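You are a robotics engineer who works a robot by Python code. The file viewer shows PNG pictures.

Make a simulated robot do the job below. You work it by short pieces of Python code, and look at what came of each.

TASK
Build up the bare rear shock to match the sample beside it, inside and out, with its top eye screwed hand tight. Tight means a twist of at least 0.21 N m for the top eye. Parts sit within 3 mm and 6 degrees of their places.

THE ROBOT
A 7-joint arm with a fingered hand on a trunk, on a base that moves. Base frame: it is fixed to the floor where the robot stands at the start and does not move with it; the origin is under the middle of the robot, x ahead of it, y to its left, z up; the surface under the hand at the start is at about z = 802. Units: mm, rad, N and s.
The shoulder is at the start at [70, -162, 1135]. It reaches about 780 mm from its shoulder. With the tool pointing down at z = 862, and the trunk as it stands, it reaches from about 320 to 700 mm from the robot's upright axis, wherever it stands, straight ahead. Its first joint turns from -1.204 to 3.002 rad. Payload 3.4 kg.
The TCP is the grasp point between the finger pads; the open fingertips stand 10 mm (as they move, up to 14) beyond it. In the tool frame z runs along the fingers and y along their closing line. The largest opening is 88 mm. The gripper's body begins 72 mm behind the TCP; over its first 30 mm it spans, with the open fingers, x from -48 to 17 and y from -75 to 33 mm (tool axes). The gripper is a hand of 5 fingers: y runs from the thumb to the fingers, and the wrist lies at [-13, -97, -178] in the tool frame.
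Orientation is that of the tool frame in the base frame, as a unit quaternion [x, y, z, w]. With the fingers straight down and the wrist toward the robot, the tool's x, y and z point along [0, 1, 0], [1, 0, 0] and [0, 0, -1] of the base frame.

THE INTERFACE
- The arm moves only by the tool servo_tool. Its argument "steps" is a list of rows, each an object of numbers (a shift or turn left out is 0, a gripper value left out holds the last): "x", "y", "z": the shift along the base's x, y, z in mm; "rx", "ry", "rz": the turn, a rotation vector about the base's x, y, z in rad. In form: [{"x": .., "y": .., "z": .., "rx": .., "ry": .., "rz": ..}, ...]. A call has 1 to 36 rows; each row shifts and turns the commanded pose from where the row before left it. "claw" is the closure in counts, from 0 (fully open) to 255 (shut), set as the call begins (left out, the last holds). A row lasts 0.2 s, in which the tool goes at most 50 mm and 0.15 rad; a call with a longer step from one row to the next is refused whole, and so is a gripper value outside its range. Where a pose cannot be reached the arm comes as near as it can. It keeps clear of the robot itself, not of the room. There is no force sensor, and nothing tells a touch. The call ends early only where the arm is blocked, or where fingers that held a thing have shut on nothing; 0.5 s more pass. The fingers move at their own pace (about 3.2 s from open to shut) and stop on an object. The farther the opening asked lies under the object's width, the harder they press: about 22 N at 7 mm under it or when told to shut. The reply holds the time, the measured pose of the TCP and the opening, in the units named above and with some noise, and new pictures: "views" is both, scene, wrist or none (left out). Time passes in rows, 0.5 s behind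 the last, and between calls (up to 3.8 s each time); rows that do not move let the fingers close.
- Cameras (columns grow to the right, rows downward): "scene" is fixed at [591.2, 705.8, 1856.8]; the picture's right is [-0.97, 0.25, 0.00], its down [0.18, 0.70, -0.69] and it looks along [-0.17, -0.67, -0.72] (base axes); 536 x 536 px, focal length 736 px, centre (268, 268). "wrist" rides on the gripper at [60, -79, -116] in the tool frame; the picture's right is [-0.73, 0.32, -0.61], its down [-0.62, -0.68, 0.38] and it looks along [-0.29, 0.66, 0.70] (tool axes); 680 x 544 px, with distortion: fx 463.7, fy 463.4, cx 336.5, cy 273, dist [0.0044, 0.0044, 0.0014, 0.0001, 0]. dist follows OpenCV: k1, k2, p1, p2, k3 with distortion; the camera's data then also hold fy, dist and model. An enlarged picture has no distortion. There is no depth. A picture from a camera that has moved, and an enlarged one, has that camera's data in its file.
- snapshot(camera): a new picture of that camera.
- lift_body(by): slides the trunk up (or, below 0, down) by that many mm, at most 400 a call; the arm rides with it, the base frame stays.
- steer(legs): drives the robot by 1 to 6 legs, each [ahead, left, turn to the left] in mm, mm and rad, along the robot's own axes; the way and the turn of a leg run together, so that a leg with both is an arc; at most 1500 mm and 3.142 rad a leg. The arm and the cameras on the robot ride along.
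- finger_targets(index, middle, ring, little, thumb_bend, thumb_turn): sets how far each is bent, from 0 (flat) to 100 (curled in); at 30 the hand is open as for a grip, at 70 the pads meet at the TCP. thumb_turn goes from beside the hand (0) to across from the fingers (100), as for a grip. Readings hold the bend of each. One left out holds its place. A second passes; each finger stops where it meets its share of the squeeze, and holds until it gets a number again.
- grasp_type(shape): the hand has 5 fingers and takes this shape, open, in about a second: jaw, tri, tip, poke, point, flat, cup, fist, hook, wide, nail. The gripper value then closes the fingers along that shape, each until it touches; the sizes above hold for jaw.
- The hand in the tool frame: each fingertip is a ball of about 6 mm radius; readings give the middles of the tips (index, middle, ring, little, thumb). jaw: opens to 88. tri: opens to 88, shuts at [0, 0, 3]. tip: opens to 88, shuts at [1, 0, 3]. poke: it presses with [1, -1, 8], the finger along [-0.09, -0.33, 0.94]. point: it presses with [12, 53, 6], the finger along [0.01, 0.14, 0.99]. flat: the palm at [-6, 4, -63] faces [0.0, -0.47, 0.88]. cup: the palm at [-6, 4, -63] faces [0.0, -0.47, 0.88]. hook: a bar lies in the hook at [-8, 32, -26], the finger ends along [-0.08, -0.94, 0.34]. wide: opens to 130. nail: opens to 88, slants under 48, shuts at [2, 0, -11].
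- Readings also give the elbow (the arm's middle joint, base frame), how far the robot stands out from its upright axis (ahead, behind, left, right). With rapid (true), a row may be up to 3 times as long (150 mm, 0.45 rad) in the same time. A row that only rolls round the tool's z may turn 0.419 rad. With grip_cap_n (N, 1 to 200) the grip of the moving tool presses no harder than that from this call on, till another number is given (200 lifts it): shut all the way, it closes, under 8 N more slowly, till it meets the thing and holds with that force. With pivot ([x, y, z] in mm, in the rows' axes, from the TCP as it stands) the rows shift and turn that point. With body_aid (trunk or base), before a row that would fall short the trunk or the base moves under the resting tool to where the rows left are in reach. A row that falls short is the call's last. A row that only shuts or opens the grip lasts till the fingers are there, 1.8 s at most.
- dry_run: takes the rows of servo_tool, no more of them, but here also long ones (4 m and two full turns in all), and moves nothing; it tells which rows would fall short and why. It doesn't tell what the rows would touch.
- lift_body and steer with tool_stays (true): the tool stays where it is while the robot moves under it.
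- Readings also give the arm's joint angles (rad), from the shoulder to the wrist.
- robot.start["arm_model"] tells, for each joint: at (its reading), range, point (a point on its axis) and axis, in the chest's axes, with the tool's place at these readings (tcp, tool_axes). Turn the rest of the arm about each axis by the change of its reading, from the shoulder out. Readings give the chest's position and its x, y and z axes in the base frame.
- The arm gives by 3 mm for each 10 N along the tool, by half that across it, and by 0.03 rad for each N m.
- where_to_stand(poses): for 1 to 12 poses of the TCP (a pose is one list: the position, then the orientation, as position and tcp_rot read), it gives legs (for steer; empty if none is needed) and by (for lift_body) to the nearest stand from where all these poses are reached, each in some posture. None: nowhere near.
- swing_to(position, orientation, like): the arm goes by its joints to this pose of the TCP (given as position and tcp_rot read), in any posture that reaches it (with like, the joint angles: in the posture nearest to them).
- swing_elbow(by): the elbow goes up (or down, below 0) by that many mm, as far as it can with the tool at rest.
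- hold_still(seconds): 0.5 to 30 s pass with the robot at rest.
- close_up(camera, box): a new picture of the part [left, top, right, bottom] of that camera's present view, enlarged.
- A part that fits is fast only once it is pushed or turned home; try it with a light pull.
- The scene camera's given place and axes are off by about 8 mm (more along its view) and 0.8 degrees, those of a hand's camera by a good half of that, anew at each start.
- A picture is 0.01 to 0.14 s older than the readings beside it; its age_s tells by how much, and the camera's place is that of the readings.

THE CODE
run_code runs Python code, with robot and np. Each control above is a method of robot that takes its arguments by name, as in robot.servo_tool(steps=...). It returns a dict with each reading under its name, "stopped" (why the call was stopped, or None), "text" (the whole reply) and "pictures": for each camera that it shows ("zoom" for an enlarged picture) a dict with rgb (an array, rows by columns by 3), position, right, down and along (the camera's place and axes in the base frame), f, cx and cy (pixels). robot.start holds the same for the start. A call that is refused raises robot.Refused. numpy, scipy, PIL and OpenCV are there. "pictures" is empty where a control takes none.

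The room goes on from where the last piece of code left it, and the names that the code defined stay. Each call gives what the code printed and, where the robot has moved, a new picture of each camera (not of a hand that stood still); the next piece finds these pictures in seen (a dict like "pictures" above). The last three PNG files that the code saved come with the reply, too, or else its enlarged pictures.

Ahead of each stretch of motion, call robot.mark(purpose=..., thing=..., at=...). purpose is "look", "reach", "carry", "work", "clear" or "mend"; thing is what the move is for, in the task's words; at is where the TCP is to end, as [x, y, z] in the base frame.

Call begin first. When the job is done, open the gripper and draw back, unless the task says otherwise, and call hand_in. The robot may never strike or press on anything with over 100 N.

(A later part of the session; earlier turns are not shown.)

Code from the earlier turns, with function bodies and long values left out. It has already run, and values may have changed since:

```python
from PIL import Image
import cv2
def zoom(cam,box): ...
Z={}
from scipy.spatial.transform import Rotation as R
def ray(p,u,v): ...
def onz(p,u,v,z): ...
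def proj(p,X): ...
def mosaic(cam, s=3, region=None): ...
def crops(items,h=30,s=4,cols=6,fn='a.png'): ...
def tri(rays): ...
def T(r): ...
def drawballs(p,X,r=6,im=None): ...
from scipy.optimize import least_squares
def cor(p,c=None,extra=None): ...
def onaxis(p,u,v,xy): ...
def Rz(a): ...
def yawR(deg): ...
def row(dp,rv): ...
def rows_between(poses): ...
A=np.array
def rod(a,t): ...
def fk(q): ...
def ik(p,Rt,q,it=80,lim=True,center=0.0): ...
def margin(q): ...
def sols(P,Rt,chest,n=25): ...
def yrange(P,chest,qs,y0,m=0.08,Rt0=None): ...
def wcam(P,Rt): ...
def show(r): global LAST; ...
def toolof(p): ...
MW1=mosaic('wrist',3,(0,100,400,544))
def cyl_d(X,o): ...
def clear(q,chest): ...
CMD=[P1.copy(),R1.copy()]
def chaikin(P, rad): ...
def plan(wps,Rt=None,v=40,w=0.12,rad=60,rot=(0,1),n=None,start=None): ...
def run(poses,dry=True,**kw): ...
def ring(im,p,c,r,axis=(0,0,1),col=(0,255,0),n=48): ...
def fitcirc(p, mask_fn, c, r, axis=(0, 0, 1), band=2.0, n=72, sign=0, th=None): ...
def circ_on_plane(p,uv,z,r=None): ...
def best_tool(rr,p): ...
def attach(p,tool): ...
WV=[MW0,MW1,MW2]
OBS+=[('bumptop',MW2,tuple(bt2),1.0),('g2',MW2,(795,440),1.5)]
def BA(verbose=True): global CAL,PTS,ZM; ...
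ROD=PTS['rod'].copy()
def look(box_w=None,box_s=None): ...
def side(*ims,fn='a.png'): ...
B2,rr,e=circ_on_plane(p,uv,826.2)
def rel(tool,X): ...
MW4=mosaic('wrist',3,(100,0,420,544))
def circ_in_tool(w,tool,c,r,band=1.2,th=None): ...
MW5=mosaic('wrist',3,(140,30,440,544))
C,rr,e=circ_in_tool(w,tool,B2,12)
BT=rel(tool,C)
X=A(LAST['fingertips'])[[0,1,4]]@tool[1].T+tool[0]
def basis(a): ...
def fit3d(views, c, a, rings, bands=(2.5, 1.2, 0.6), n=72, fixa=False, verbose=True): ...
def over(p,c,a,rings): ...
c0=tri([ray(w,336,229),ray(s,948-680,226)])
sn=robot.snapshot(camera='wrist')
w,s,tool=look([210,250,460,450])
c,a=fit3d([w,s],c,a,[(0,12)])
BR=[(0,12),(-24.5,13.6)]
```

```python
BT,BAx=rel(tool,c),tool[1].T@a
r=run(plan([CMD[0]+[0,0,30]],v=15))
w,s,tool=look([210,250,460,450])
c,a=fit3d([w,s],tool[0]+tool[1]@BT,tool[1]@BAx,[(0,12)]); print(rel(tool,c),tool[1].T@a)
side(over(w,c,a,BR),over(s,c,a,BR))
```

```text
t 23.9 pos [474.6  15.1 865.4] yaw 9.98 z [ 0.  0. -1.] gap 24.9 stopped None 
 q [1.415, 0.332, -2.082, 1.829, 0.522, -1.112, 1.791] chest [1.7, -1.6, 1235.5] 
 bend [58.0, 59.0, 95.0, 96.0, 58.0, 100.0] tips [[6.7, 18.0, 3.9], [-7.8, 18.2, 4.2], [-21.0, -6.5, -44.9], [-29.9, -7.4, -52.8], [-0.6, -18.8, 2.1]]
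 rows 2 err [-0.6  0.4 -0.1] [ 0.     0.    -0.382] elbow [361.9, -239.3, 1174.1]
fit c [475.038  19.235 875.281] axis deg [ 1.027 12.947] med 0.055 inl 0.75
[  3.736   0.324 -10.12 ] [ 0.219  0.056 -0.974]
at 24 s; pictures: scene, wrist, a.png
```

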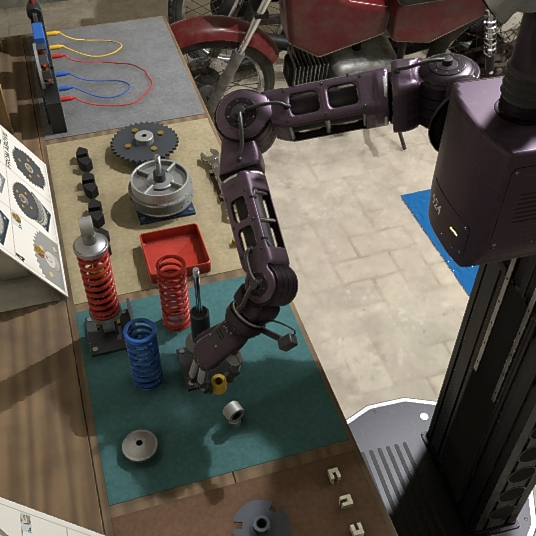

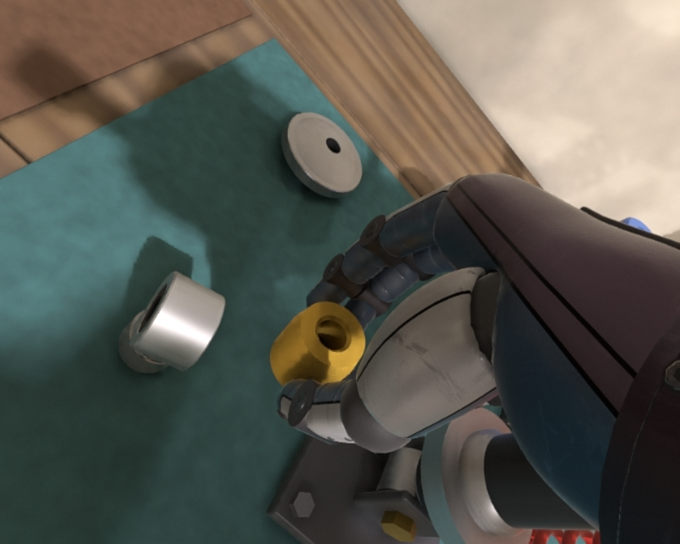

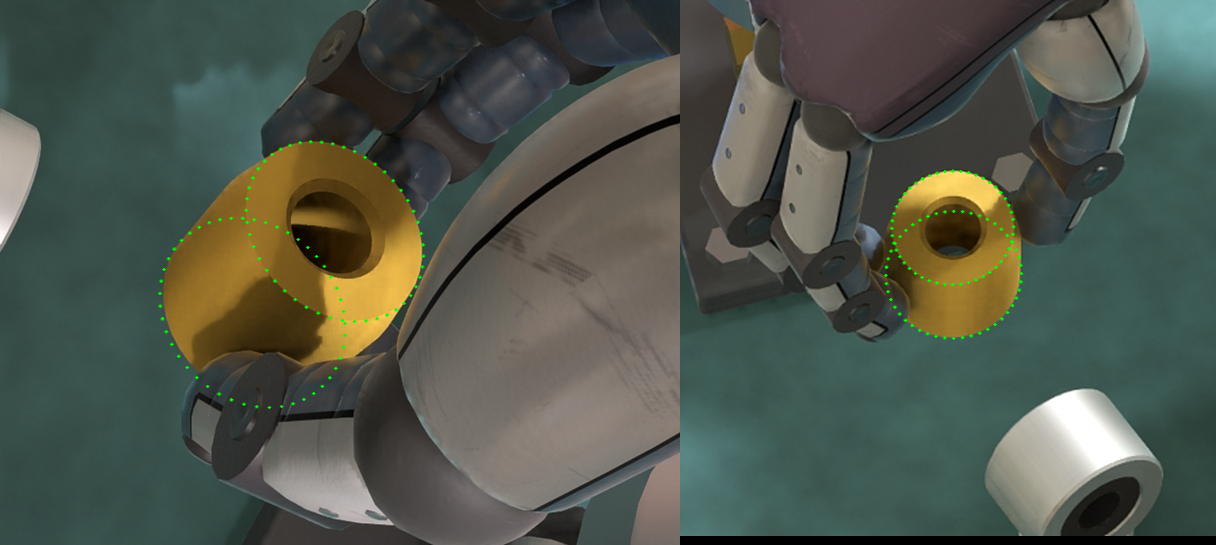

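```python
def upright(Rt,ax_tool):
    a=Rt@ax_tool; a=a/np.linalg.norm(a); k=np.cross(a,[0,0,1]); n=np.linalg.norm(k)
    return Rt if n<1e-9 else R.from_rotvec(k/n*np.arcsin(n)).as_matrix()@Rt
BT=A([3.9,0.6,-9.8]); BAx=A([0.235,0.055,-0.97])
Rt=upright(yawR(25),BAx); Pt=ROD+[0,0,24.5+8]-Rt@BT; print(Pt)
ps=plan([[475,14,1098],[Pt[0],Pt[1],1098],Pt],Rt,v=35,w=0.11,rad=[70,25],rot=(0.42,0.95))
for p_,R_ in ps: print(p_.round(),end=' ')
r=run(ps)
w,s,tool=look([210,260,460,460])
c,a=fit3d([w,s],tool[0]+tool[1]@BT,tool[1]@BAx,[(0,12)]); print(rel(tool,c),tool[1].T@a,'bottom-rod',c-24.5*a-ROD)
side(ring(over(w,c,a,BR),w,ROD,5,col=(255,0,0)),ring(over(s,c,a,BR),s,ROD,5,col=(255,0,0)))
```

```text
[ 486.066  -70.423 1069.9  ]
[475.  15. 876.] [475.  15. 897.] [475.  15. 929.] [475.  14. 960.] [475.  14. 992.] [ 475.   14. 1024.] [ 475.   12. 1055.] [ 477.    1. 1084.] [ 480.  -26. 1098.] [ 484.  -57. 1096.] [ 486.  -70. 1080.] [ 486.  -70. 1070.] t 26.8 pos [ 484.7  -68.7 1069.8] yaw 24.54 z [-0.05   0.239 -0.97 ] gap 24.9 stopped None 
 q [1.815, 0.89, -1.885, 2.079, 1.211, -0.752, 1.028] chest [1.0, -1.4, 1235.9] 
 bend [58.0, 59.0, 95.0, 96.0, 58.0, 100.0] tips [[6.7, 18.0, 3.9], [-7.8, 18.2, 4.2], [-21.0, -6.5, -44.9], [-29.9, -7.4, -52.8], [-0.6, -18.8, 2.1]]
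 rows 12 err [-1.366  1.723 -0.1  ] [ 2.642  0.776 -1.285] elbow [284.2, -384.1, 1281.7]
fit c [ 484.605  -67.763 1079.54 ] axis deg [ 0.181 -0.71 ] med 0.125 inl 0.53
[ 2.915  1.136 -9.465] [ 0.227  0.053 -0.973] bottom-rod [-0.943  1.605  7.182]
at 27 s; pictures: scene, wrist, a.png
```

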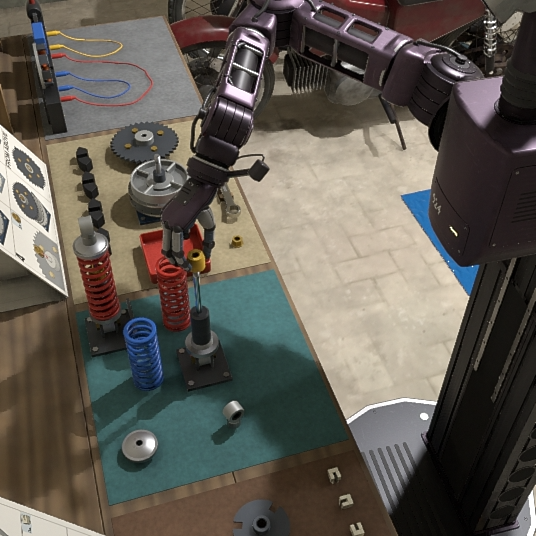

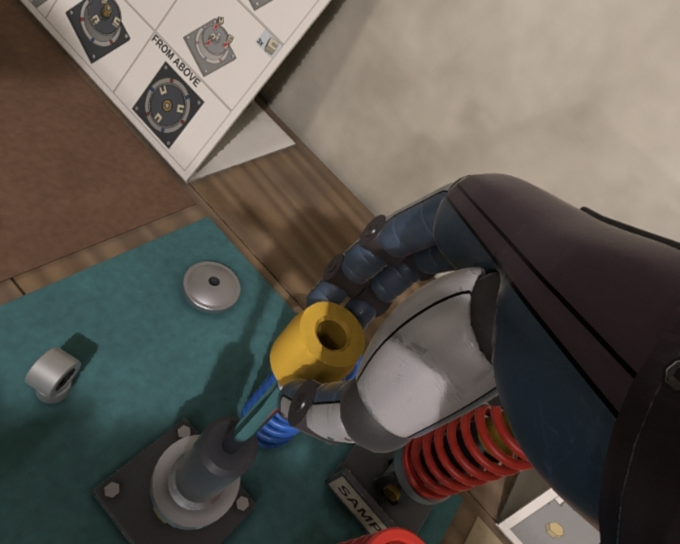

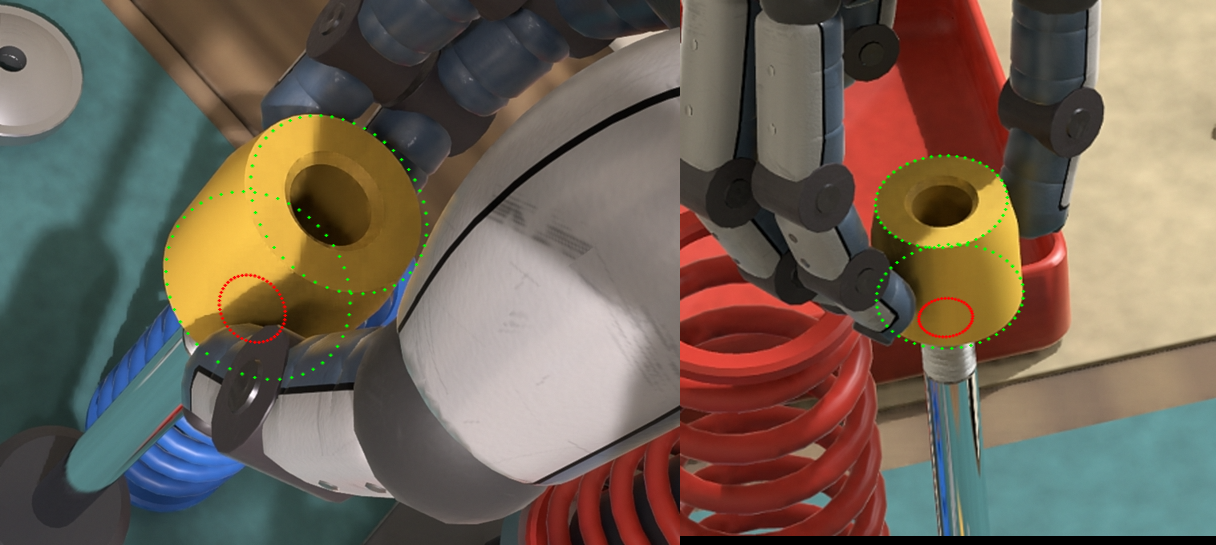

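```python
MW6=mosaic('wrist',3,(20,200,400,544)); attach(MW6,tool); r6=LAST
p=cor(MW6)
its=[(k,p,proj(p,PTS[k])[0]) for k in('pb0','pb1','pb2','caphole','g2')]
its+=[(k,cor(MW4),proj(cor(MW4),PTS[k])[0]) for k in('pb2','caphole','g2')]+[(k,cor(MW5),proj(cor(MW5),PTS[k])[0]) for k in('pb2','caphole')]
for k,_,uv in its: print(k,uv)
crops(its,h=48,s=3,cols=5)
im=p['rgb'].copy()
for z in(951,970,990,1010,1030): ring(im,p,[*ROD[:2],z],4.75)
ring(im,p,[*ROD[:2],950],15.5);ring(im,p,[*ROD[:2],871],28)
Image.fromarray(cv2.resize(im[1080:1600,400:960],None,fx=2,fy=2,interpolation=cv2.INTER_CUBIC)).save('b.png')
```

```text
pb0 [ 728.991 1511.612]
pb1 [ 554.418 1296.712]
pb2 [ 339.533 1469.488]
caphole [643.296 846.072]
g2 [625.191 652.088]
pb2 [1027.095 1516.429]
caphole [1081.961  366.894]
g2 [883.315  38.343]
pb2 [1162.664 1493.887]
caphole [1174.341  262.531]
at 27 s; pictures: a.png, b.png
```

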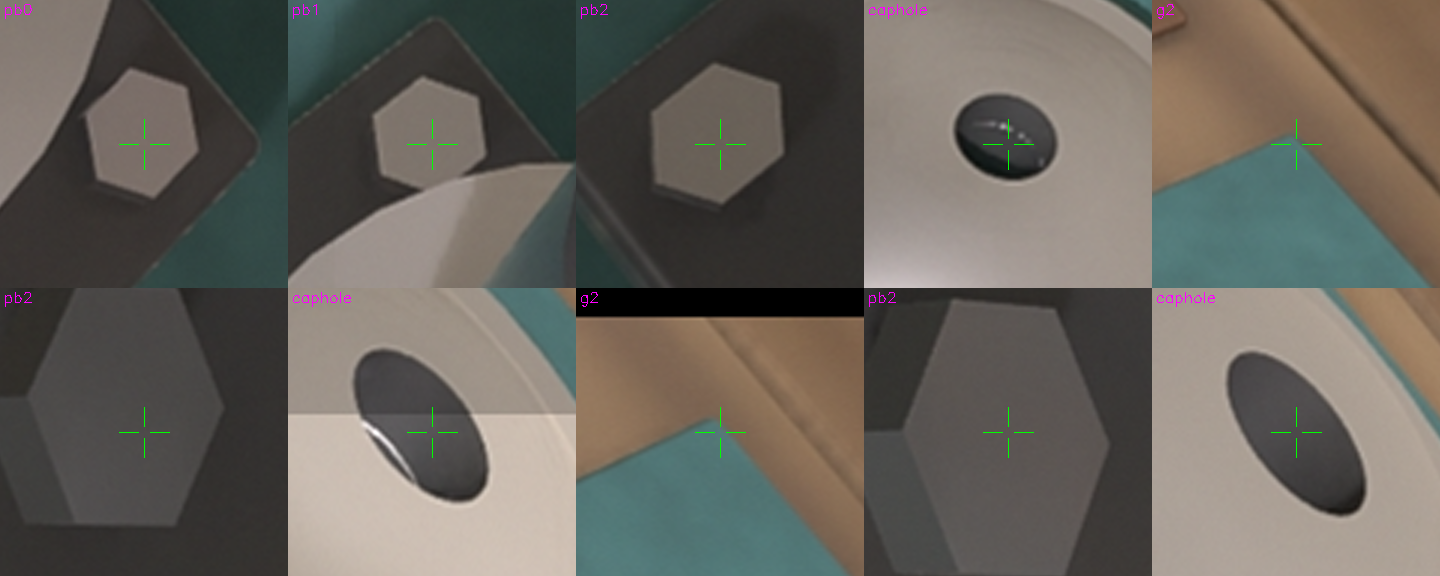

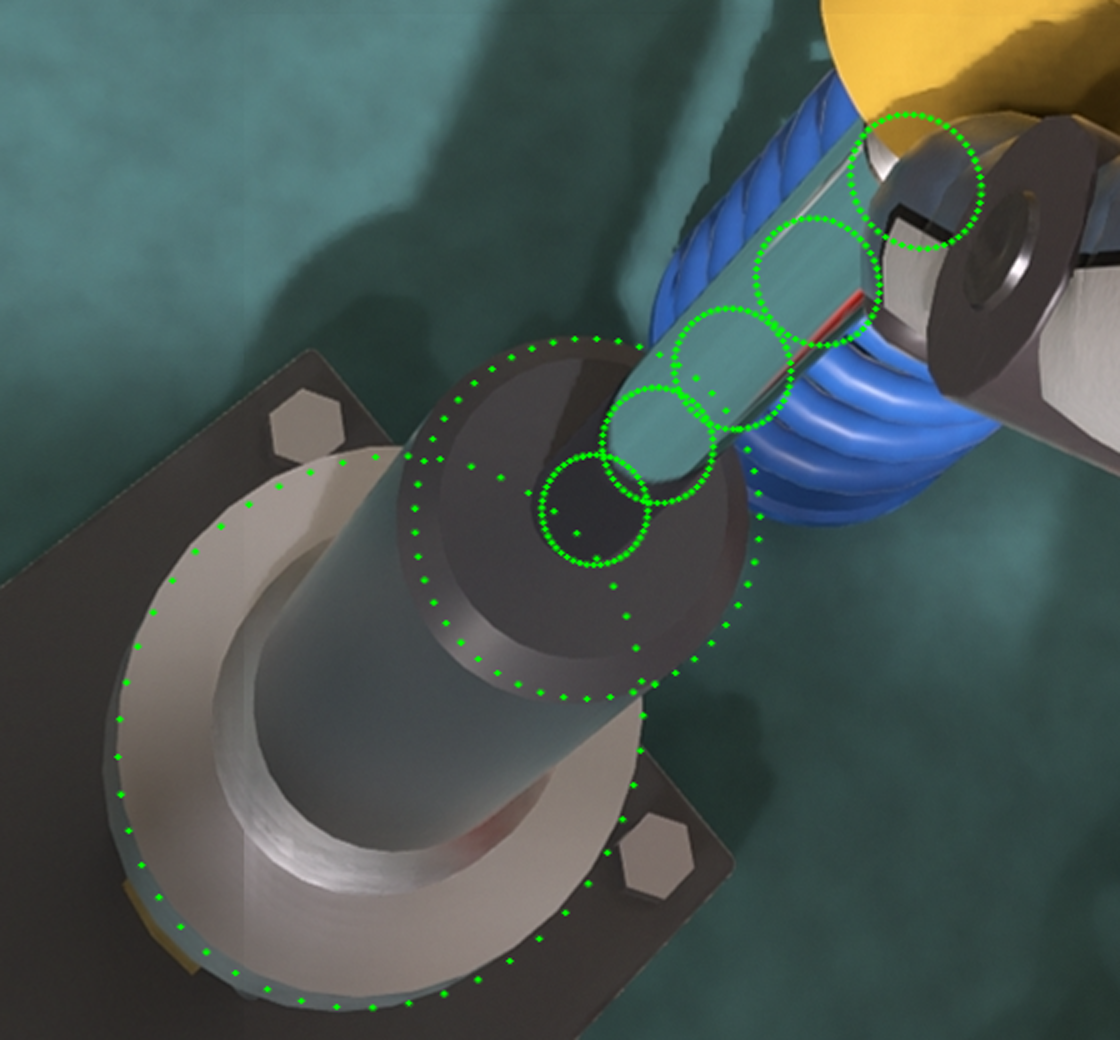

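```python
cc={0:(142,133),1:(429,134),2:(717,133),3:(1006,137),4:(1294,134),5:(122,396),6:(421,425),7:(714,418),8:(1006,436),9:(1296,433)}
for i,(k,p,uv) in enumerate(its):
    d=(A(cc[i])-[144+288*(i%5),144+288*(i//5)])/3
    OBS.append((k,[MW6,MW4,MW5][(i>=5)+(i>=8)],tuple(uv+d),1.0 if i!=5 else 2))
WV+=[MW4,MW5,MW6]
def cen(p,c,a,r_,**kw):
    cc_,aa=fit3d([cor(p)],c,a,[(0,r_)],fixa=True,**kw); return tuple(proj(cor(p),cc_)[0])
Zs6=zoom('scene',[165,228,231,294])
for p in(Z['bump2'],MW4,MW5): OBS.append(('bump2',p,cen(p,B2,[0,0,1],12,bands=(1.2,.6)),1.0))
for p in(Zs6,MW6): OBS.append(('bump6',p,cen(p,c,a,12,bands=(1.2,.6)),1.0))
for p in(Z['base'],MW6,MW1): OBS.append(('seat',p,cen(p,[*ROD[:2],872],[0,0,1],28,bands=(1.5,.6)),1.5))
OBS+=[('body',MW6,(400+584/2,1080+507/2),1.0),('body',Z['rod'],(264.5,333),2)]
BA(); ROD=PTS['rod'].copy()
for k in('bump6','seat','body'): print(k,PTS[k])
c,a=fit3d([cor(MW6),cor(Zs6)],c,a,[(0,12)],bands=(1.2,.6,.4)); print('bottom-rod',c-24.5*a-ROD,'top-rod',c-ROD)
side(over(cor(MW6),c,a,BR)[850:1300,750:1200],over(cor(Zs6),c,a,BR))
```

```text
fit c [475.136  15.177 826.322] axis deg [0. 0.] med 0.030 inl 0.94
fit c [475.905  15.776 825.321] axis deg [0. 0.] med 0.027 inl 0.92
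fit c [474.816  15.051 826.46 ] axis deg [0. 0.] med 0.038 inl 0.76
fit c [ 484.592  -67.965 1079.372] axis deg [ 0.181 -0.71 ] med 0.047 inl 0.92
fit c [ 483.983  -67.21  1079.633] axis deg [ 0.181 -0.71 ] med 0.036 inl 0.92
fit c [485.345 -70.158 870.543] axis deg [0. 0.] med 0.070 inl 0.78
fit c [485.887 -68.111 871.689] axis deg [0. 0.] med 0.068 inl 0.83
fit c [485.961 -68.912 870.843] axis deg [0. 0.] med 0.079 inl 0.76
scene [-9.737 -1.666 -4.329] [ 3.428 10.937  1.082] sd [2.283 1.449 1.791] [1.321 1.431 1.982]
wrist [ 1.012 -6.548 -9.172] [ 9.986 -6.635  2.205] sd [0.525 0.635 0.621] [1.261 1.234 2.249]
zm 802.058098734225 0.8037339963103066 cost 21.428969446842505
[[ 0.033  0.04  -0.172 -0.117  0.153  0.116]
 [-0.132  0.434  0.155  0.435 -0.45   0.177]
 [ 0.197  0.137  0.128  0.021 -0.296 -0.13 ]
 [-0.455 -0.599  0.311 -0.324  0.209 -0.064]
 [ 0.293  0.31  -0.369  0.01   0.029 -0.052]
 [ 0.095 -0.316 -0.042 -0.242  0.489 -0.095]]
bumptop [531.422  93.67  826.406] [0.595 0.521 0.779] [[-0.0, 0.1], [-0.1, -0.0], [0.1, 0.0]]
capc [614.379  69.21  817.96 ] [0.624 0.609 0.853] [[0.7, 0.3], [1.4, -0.2]]
caphole [614.544  68.925 824.399] [0.613 0.543 0.699] [[-0.1, 0.1], [-0.3, 0.4], [-0.1, 0.2], [0.1, -0.4], [0.1, 0.2]]
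g2 [673.817 150.966 802.018] [0.755 0.655 0.788] [[-0.2, -0.3], [-0.7, -0.9], [0.5, -0.4], [-0.0, 0.3], [-0.1, 0.4]]
redtop [ 513.218 -180.478  953.296] [0.664 0.983 1.135] [[0.3, 0.1], [0.5, -0.3]]
rod [ 485.305  -68.741 1047.875] [0.504 0.454 0.686] [[-0.4, -0.2], [-0.5, -0.2]]
known [ 0.121 -0.582 -0.208 -0.674 -0.444 -0.569 -0.546 -0.564 -0.539  0.557 -1.117 -0.329 -1.01  -0.185  0.206 -0.943 -1.123 -1.103 -1.053  0.331  0.055 -0.422
  0.623 -0.41 ]
bump6 [ 484.356  -67.538 1079.351]
seat [485.339 -68.6   872.202]
body [484.805 -68.722 950.448]
fit c [ 484.347  -67.54  1079.368] axis deg [-0.195 -0.86 ] med 0.057 inl 0.89
bottom-rod [-0.874  1.568  6.996] top-rod [-0.957  1.201 31.493]
at 27 s; pictures: a.png
```

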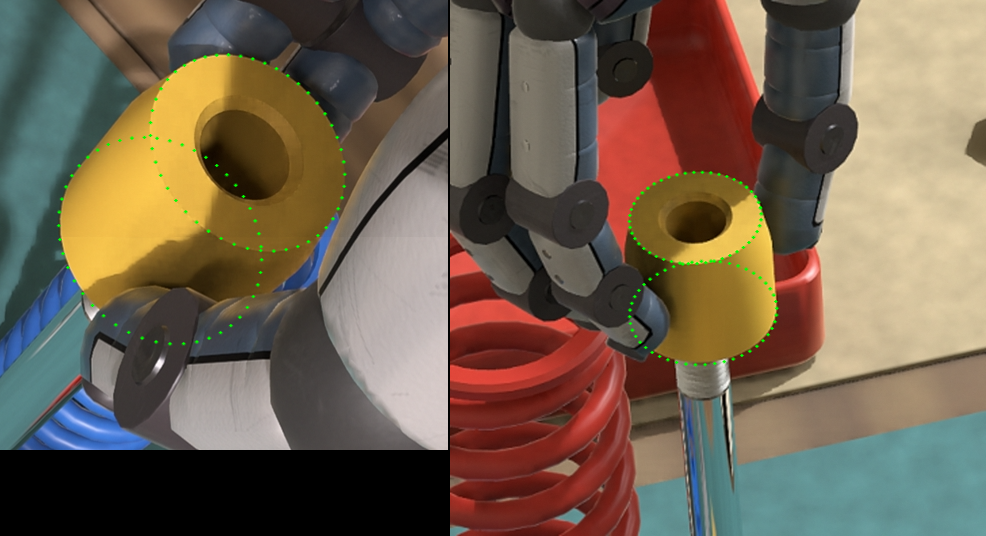

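```python
tool6=(MW6['tool'][0]+MW6['extra'][:3],MW6['tool'][1]); BT,BAx=rel(tool6,c),tool6[1].T@a
r=run([(CMD[0]+[0.8,-1.3,-2.5],CMD[1]),(CMD[0]+[0.8,-1.3,-5.5],CMD[1])])
def chk():
    global w,s,tool,c,a
    w,s,tool=look([210,260,460,460])
    c0=tool[0]+tool[1]@BT; print('by reading',c0-ROD)
    cs,_=fit3d([s],c0,tool[1]@BAx,[(0,12)],fixa=True,verbose=False); print('scene at that z',onz(s,*proj(s,cs)[0],c0[2])-ROD)
    c,a=fit3d([w,s],c0,tool[1]@BAx,[(0,12)]); print(rel(tool,c),tool[1].T@a,'bottom-rod',c-24.5*a-ROD)
    ims=[]
    for p in(w,s):
        im=over(p,c,a,BR)
        for z in(990,1010,ROD[2]): ring(im,p,[*ROD[:2],z],5,col=(255,0,0))
        ims.append(im)
    side(*ims)
chk()
```

```text
t 27.6 pos [ 487.5  -70.7 1064.9] yaw 24.38 z [-0.05   0.239 -0.97 ] gap 24.9 stopped None 
 q [1.829, 0.885, -1.922, 2.072, 1.204, -0.728, 1.035] chest [1.0, -1.4, 1235.5] 
 bend [58.0, 59.0, 95.0, 96.0, 58.0, 100.0] tips [[6.7, 18.0, 3.9], [-7.8, 18.2, 4.2], [-21.0, -6.5, -44.9], [-29.9, -7.4, -52.8], [-0.6, -18.8, 2.1]]
 rows 2 err [0.634 1.023 0.5  ] [ 2.647  1.12  -4.026] elbow [283.7, -384.3, 1280.7]
by reading [ 2.103 -0.677 27.086]
scene at that z [ 1.023 -0.276 27.086]
fit c [ 486.762  -69.19  1075.123] axis deg [-2.996  1.251] med 0.217 inl 0.44
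[ 4.009  0.547 -9.262] [ 0.279  0.016 -0.96 ] bottom-rod [ 2.738 -0.984  2.788]
at 28 s; pictures: scene, wrist, a.png
```

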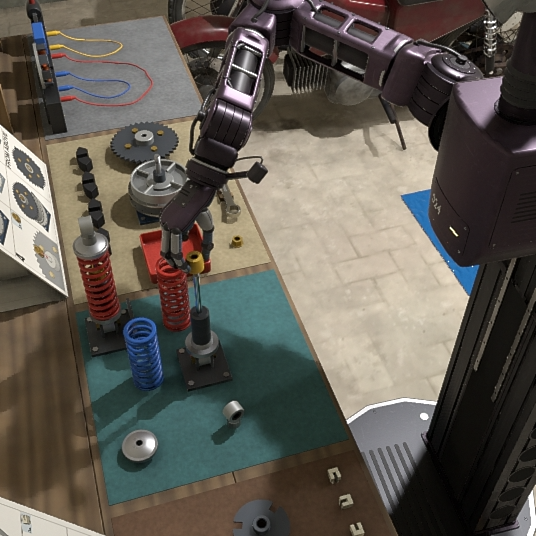

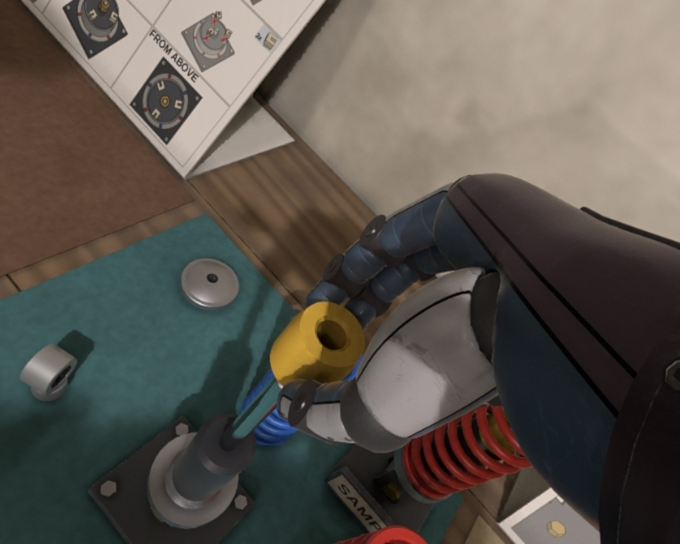

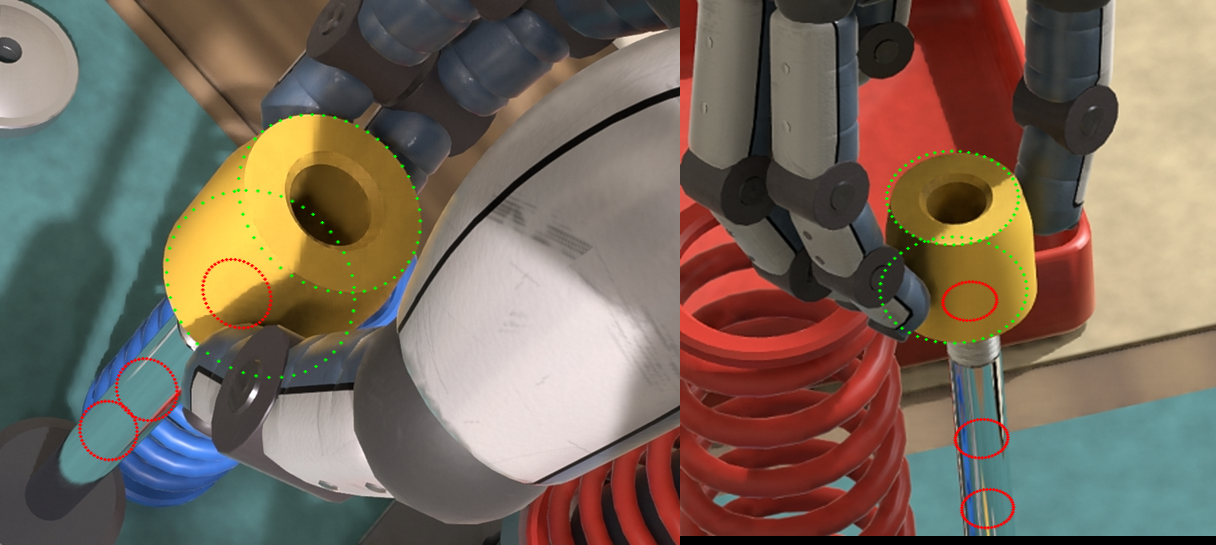

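```python
r=run([(CMD[0]+[-0.6,0.2,-2],CMD[1]),(CMD[0]+[-0.7,0.2,-5],CMD[1]),(CMD[0]+[-0.7,0.2,-8.5],CMD[1])])
chk()
```

```text
t 28.6 pos [ 486.7  -70.4 1055.8] yaw 24.49 z [-0.053  0.241 -0.969] gap 24.9 stopped None 
 q [1.805, 0.885, -1.923, 2.072, 1.169, -0.719, 1.049] chest [0.9, -1.6, 1235.5] 
 bend [58.0, 59.0, 95.0, 96.0, 58.0, 100.0] tips [[6.7, 18.0, 3.9], [-7.8, 18.2, 4.2], [-21.0, -6.5, -44.9], [-29.9, -7.4, -52.8], [-0.6, -18.8, 2.1]]
 rows 3 err [ 0.534  1.123 -0.1  ] [ 4.951  4.296 -2.005] elbow [283.3, -383.9, 1275.3]
by reading [ 1.2   -0.2   18.003]
scene at that z [ 0.463 -0.213 18.003]
fit c [ 485.988  -68.838 1066.242] axis deg [-1.137  0.55 ] med 0.123 inl 0.53
[ 3.894  0.624 -9.494] [ 0.256  0.04  -0.966] bottom-rod [ 1.17  -0.332 -6.127]
at 29 s; pictures: scene, wrist, a.png
```

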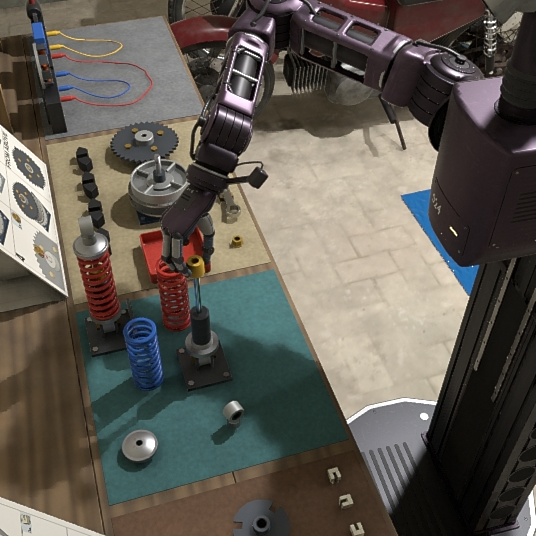

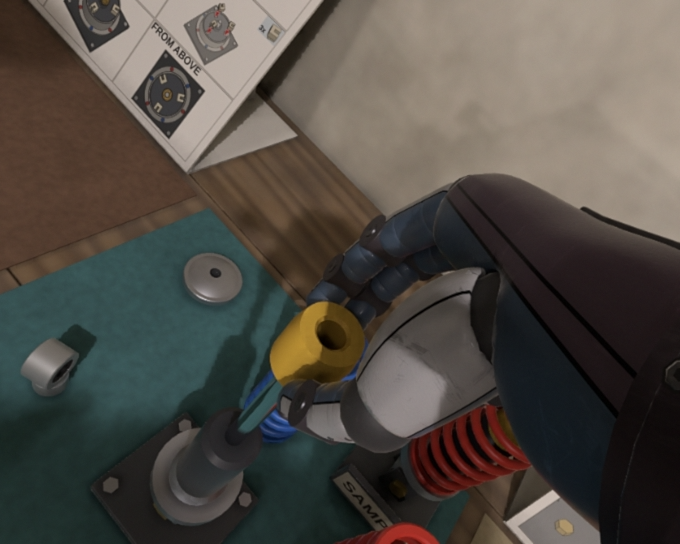

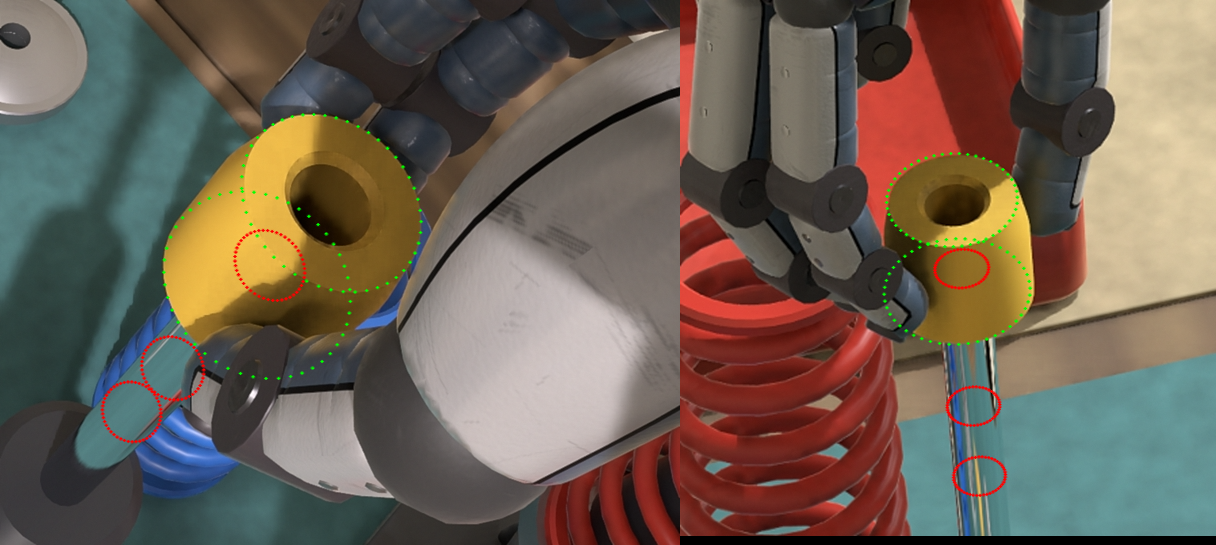

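```python
piv=A([0.4,0,3.5]); Pp=CMD[0]+CMD[1]@piv; Ra=CMD[1].copy()
def lean(deg): return Ra@R.from_rotvec([0,np.radians(deg),0]).as_matrix()
print(lean(9).T@[0,0,1])
ps=[(Pp+[-0.3,0,-dz]-lean(l)@piv,lean(l)) for dz,l in((6,0),(14,0),(23,0),(33,2),(43,4.5),(53,7),(62,9))]
r=run(ps)
w,s,tool=look([200,180,550,460],[160,225,250,315]); side(w['rgb'],s['rgb']); print(rel(tool,ROD))
```

```text
[ 0.384  0.055 -0.922]
t 30.5 pos [486.2 -71.8 993.4] yaw 24.53 z [-0.113  0.374 -0.921] gap 24.5 stopped None 
 q [1.613, 0.915, -1.944, 1.976, 1.147, -0.485, 0.988] chest [1.0, -1.6, 1235.5] 
 bend [58.0, 59.0, 95.0, 96.0, 58.0, 100.0] tips [[7.2, 18.8, 4.2], [-7.8, 18.2, 4.2], [-21.0, -6.5, -44.9], [-29.9, -7.4, -52.8], [-0.6, -18.8, 2.1]]
 rows 7 err [ 0.113  0.174 -0.27 ] [ 3.146 -0.201 -1.464] elbow [280.0, -390.2, 1232.5]
[ 24.068   3.516 -48.357]
at 31 s; pictures: scene, wrist, a.png
```

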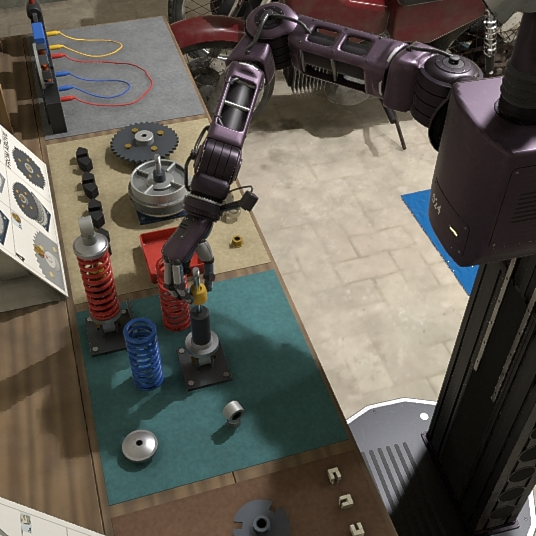

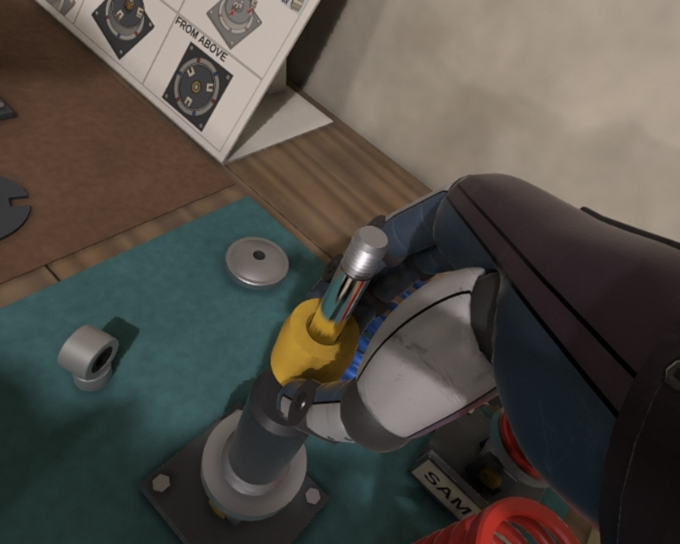

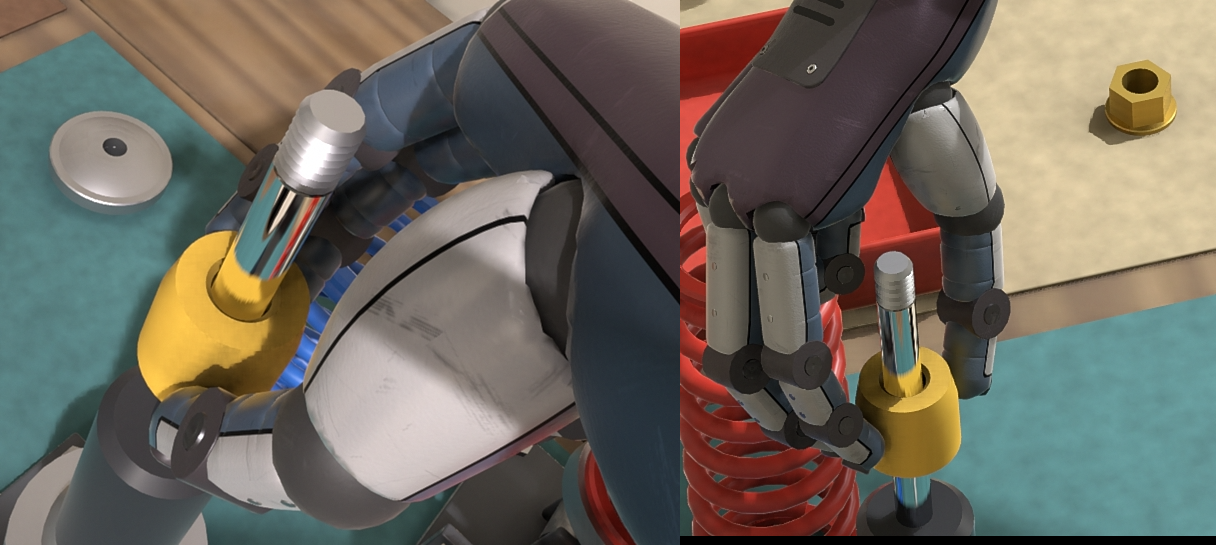

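```python
MW7=mosaic('wrist',3,(40,180,440,544)); attach(MW7,tool); r7=LAST
p=cor(MW7); print('rod pred',proj(p,ROD),'seen',proj(p,sum(A(ray(w,332,111))*[[1],[100]])))
X,_=onaxis(s,904-680,381,ROD); c,a=fit3d([s],X,[0,0,1],[(0,12)],fixa=True); X,_=onaxis(s,*proj(s,c)[0],ROD); print('bumper top',X)
dz=X[2]-(950.4+24.4); print(dz)
r=run(plan([CMD[0]-[0,0,dz]],v=11))
robot.mark(purpose='clear',thing='yellow bump stop',at=CMD[0].tolist())
r=run([tuple(CMD)],dry=False,claw=140)
w,s,tool=look([200,180,550,460],[160,245,250,335]); side(w['rgb'],over(s,A([*ROD[:2],974.8]),[0,0,1],BR))
```

```text
rod pred [[1109.629  715.768]] seen [[1112.436  710.045]]
fit c [ 484.381  -71.598 1000.862] axis deg [0. 0.] med 0.080 inl 0.68
bumper top [ 484.817  -68.68  1004.116]
29.3160753583752
t 31.9 pos [486.  -71.3 963. ] yaw 24.53 z [-0.113  0.374 -0.921] gap 25.0 stopped None 
 q [1.522, 0.895, -1.932, 1.936, 1.054, -0.45, 1.021] chest [1.0, -1.6, 1235.5] 
 bend [59.0, 59.0, 95.0, 96.0, 58.0, 100.0] tips [[7.9, 18.3, 2.6], [-7.8, 18.2, 4.2], [-21.0, -6.5, -44.9], [-29.9, -7.4, -52.8], [-0.6, -18.8, 2.1]]
 rows 4 err [-0.087  0.674 -1.354] [ 3.146 -0.201 -1.464] elbow [284.4, -383.3, 1214.4]
t 32.7 pos [486.1 -71.5 963.3] yaw 24.46 z [-0.114  0.372 -0.921] gap 39.0 stopped None 
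 q [1.524, 0.895, -1.932, 1.936, 1.054, -0.452, 1.021] chest [1.0, -1.6, 1235.5] 
 bend [52.0, 52.0, 95.0, 96.0, 53.0, 100.0] tips [[7.2, 25.6, 3.5], [-7.5, 25.2, 2.9], [-21.0, -6.5, -44.9], [-29.9, -7.4, -52.8], [0.0, -27.0, 1.8]]
 rows 1 err [ 0.013  0.474 -1.054] [ 1.188  1.106 -2.819] elbow [284.4, -383.3, 1214.4]
at 33 s; pictures: scene, wrist, a.png
```

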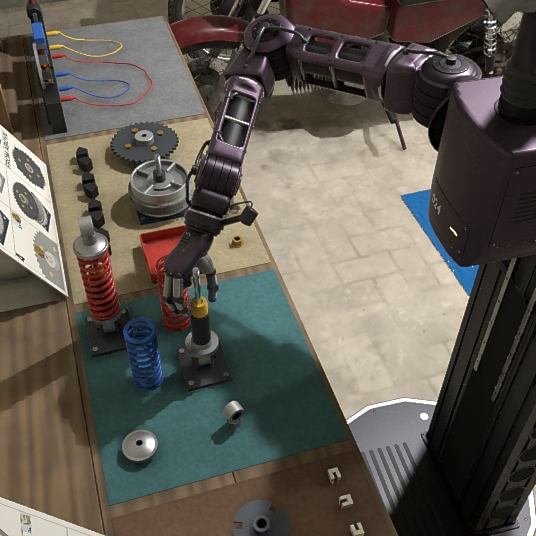

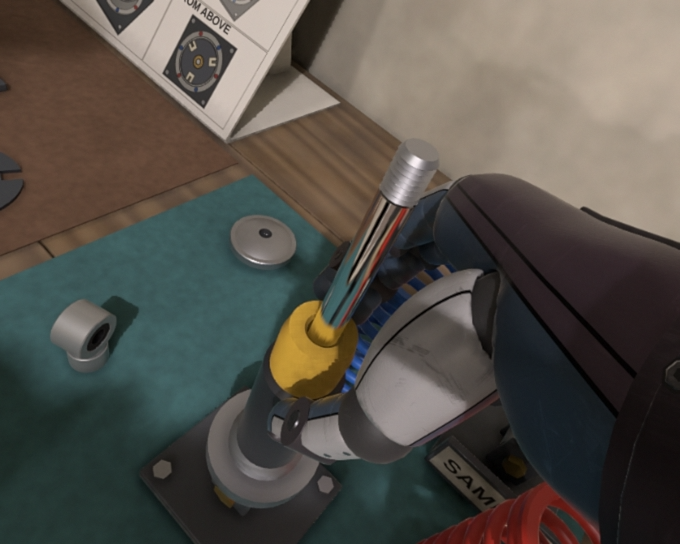

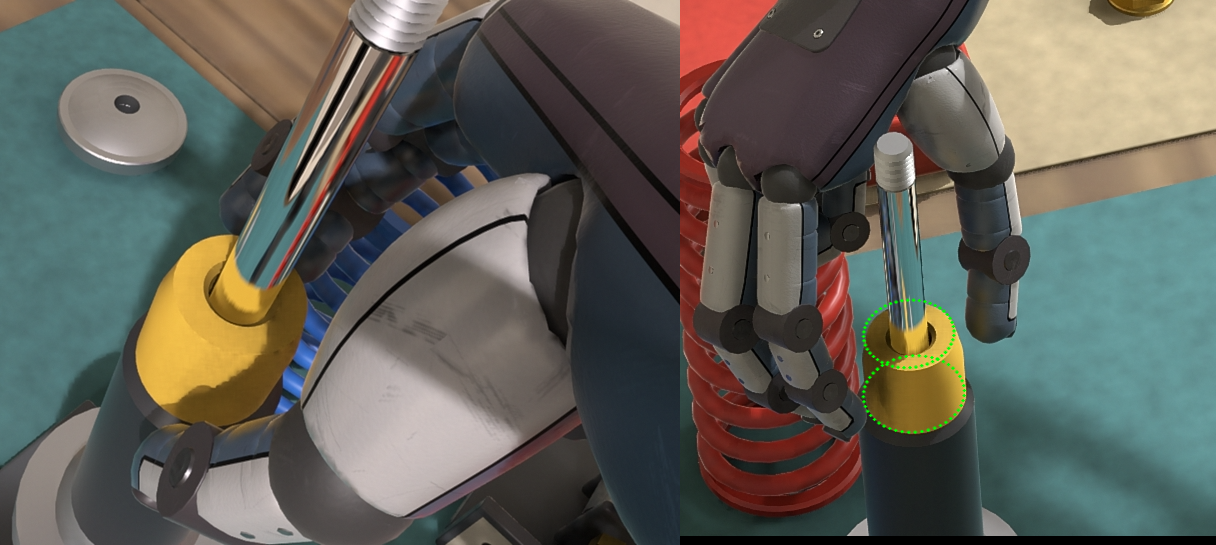

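```python
MW8=mosaic('wrist',3,(40,120,600,544)); attach(MW8,tool); r8=LAST
for k,i in(('wsamp',0),('wtop',0),('in1',1)): attach(Z[k],WV[i]['tool']); Z[k]['extra']=WV[i]['extra']
SC,_=fit3d([cor(Z['samp']),cor(Z['wtop'])],[634.5,-179,1032],[0,0,1],[(0,27.3)],fixa=True)
cs=A([*SC[:2],974.8]); BR2=[(0,12),(-8,13.7),(-24.5,13.6)]
side(over(cor(Z['samp']),cs,[0,0,1],BR2),over(cor(Z['in1']),cs,[0,0,1],BR2),fn='b.png')
RT=PTS['redtop'].copy()
robot.mark(purpose='reach',thing='red spring',at=[RT[0],RT[1],944])
ps=plan([[495,-92,992],[RT[0],RT[1],992],[RT[0],RT[1],972]],yawR(25),v=20,rad=[20,20],rot=(0.25,0.85))
r=run(ps,claw=50)
w,s,tool=look([160,220,460,460]); X=A(LAST['fingertips'])[[0,1,4]]@tool[1].T+tool[0]
SR=[(0,25.7),(0,19.3)]
side(over(w,RT,[0,0,1],SR),over(s,RT,[0,0,1],SR)); print(rel(tool,RT))
```

```text
fit c [ 635.579 -180.052 1030.428] axis deg [0. 0.] med 0.319 inl 0.31
t 35.0 pos [ 513.5 -179.1  971.9] yaw 25.07 z [-0.001 -0.002 -1.   ] gap 71.3 stopped None 
 q [1.709, 0.983, -2.07, 1.913, 1.03, -0.653, 0.792] chest [0.5, -1.5, 1237.0] 
 bend [38.0, 38.0, 95.0, 96.0, 38.0, 99.0] tips [[7.5, 41.4, 3.7], [-6.0, 42.6, 2.9], [-21.0, -6.5, -44.9], [-29.9, -7.4, -52.8], [0.9, -42.5, 3.0]]
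 rows 9 err [ 0.282  1.378 -0.1  ] [-1.686  1.074  1.159] elbow [263.7, -406.9, 1249.7]
[-0.684 -2.195 18.518]
at 35 s; pictures: scene, wrist, b.png, a.png
```

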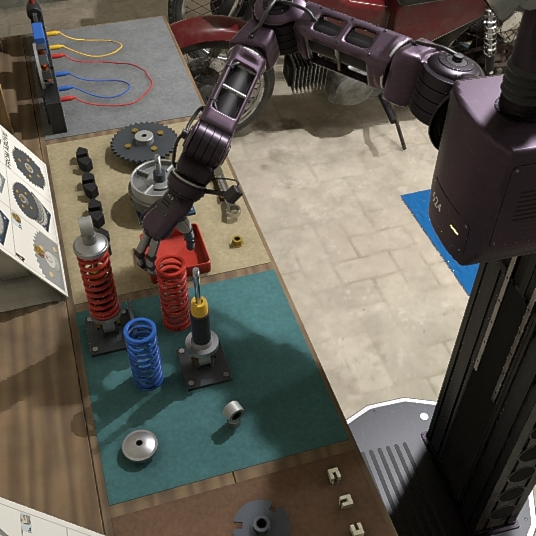

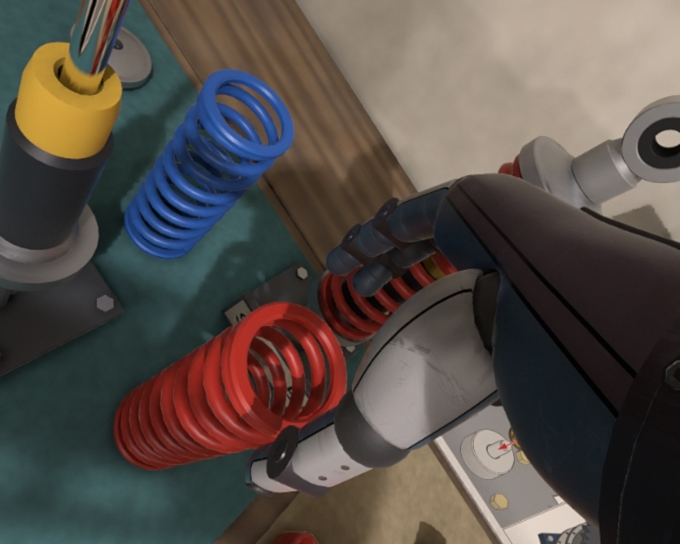

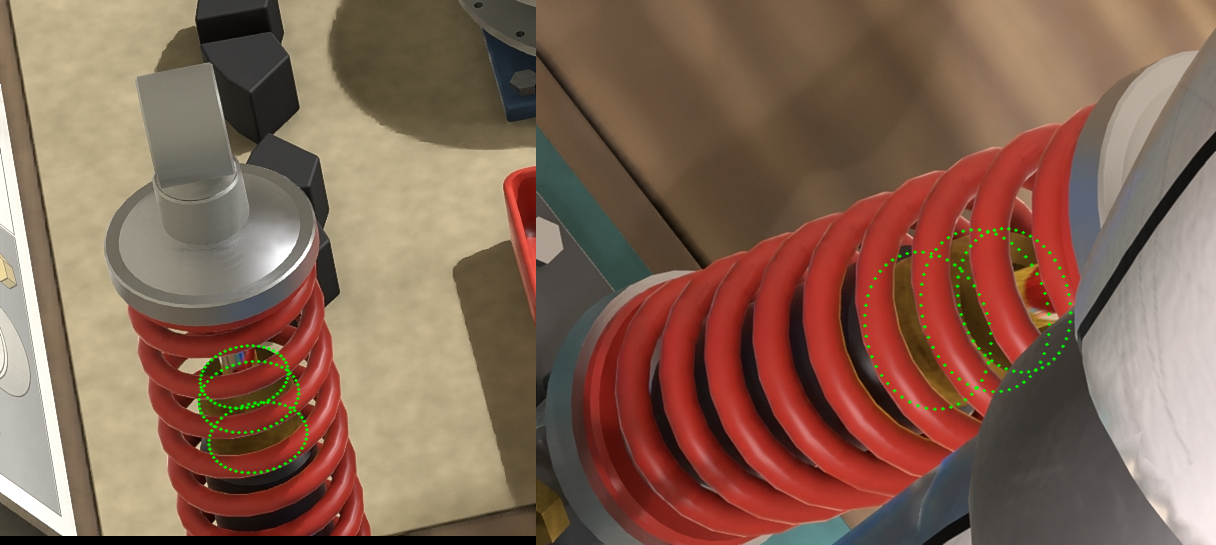

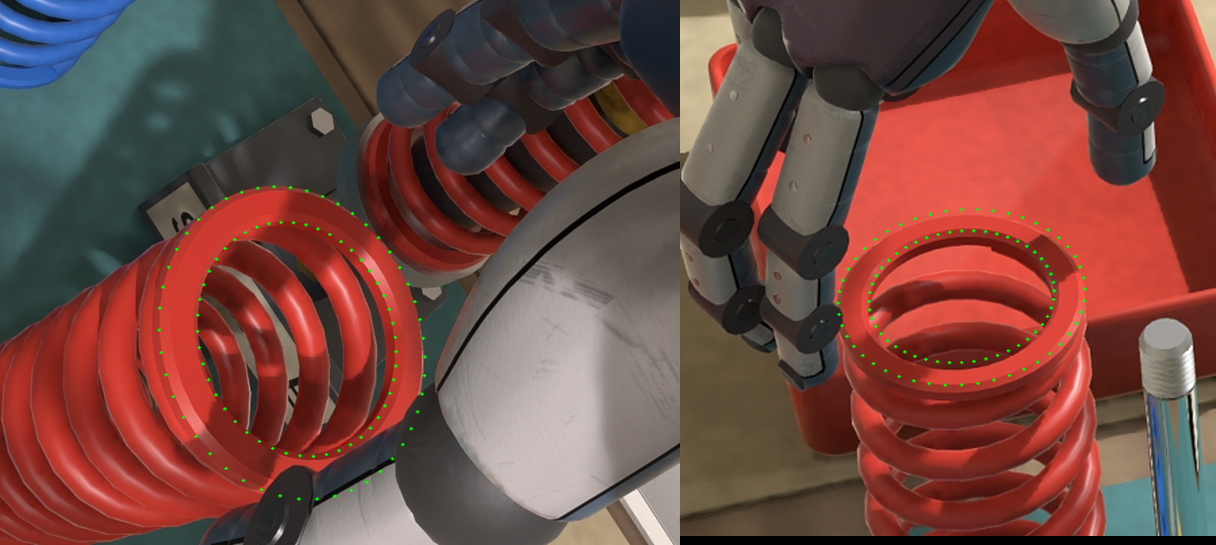

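```python
Z['sampeye']=attach(zoom('wrist',[490,70,680,222]),tool); Image.fromarray(Z['sampeye']['rgb']).save('b.png')
C,rr,e=circ_in_tool(w,tool,RT,19.5,band=1.5); print(C,rr,e,rel(tool,C))
Cs,rr,e=circ_in_tool(s,tool,RT,19.5,band=1.2); print(Cs,rr,e)
d=(C+Cs)/2-tool[0]; d[2]=0
r=run(plan([CMD[0]+d*0.8+[0,0,-30]],v=13),claw=78)
w,s,tool=look([180,200,480,440])
C,rr,e=circ_in_tool(w,tool,RT,19.5,band=1.5); print(C,rr,e,rel(tool,C),rel(tool,Cs))
X=A(LAST['fingertips'])[[0,1,4]]@tool[1].T+tool[0]
side(drawballs(w,X,im=over(w,RT,[0,0,1],SR)),drawballs(s,X,im=over(s,RT,[0,0,1],SR)))
```

```text
[ 513.274 -180.184  953.296] 19.139745739280983 0.06273674987944311 [-0.442 -2.021 18.519]
[ 513.384 -180.131  953.296] 20.327930482347554 0.11356682254032258
t 36.3 pos [ 511.6 -178.7  942.8] yaw 25.16 z [ 0.  0. -1.] gap 62.1 stopped None 
 q [1.642, 0.962, -2.093, 1.881, 0.927, -0.6, 0.862] chest [0.6, -1.6, 1236.6] 
 bend [42.0, 43.0, 95.0, 96.0, 42.0, 99.0] tips [[6.5, 37.3, 3.9], [-7.4, 35.8, 2.8], [-21.0, -6.5, -44.9], [-30.6, -7.4, -52.5], [0.5, -36.7, 3.0]]
 rows 4 err [-0.34  2.75  0.8 ] [0.    0.    2.847] elbow [268.8, -400.4, 1236.3]
[ 512.225 -180.433  953.296] 19.025610611017463 0.6981575889130252 [ -0.926  -0.544 -11.115] [ -1.145   0.635 -11.115]
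at 36 s; pictures: scene, wrist, b.png, a.png
```

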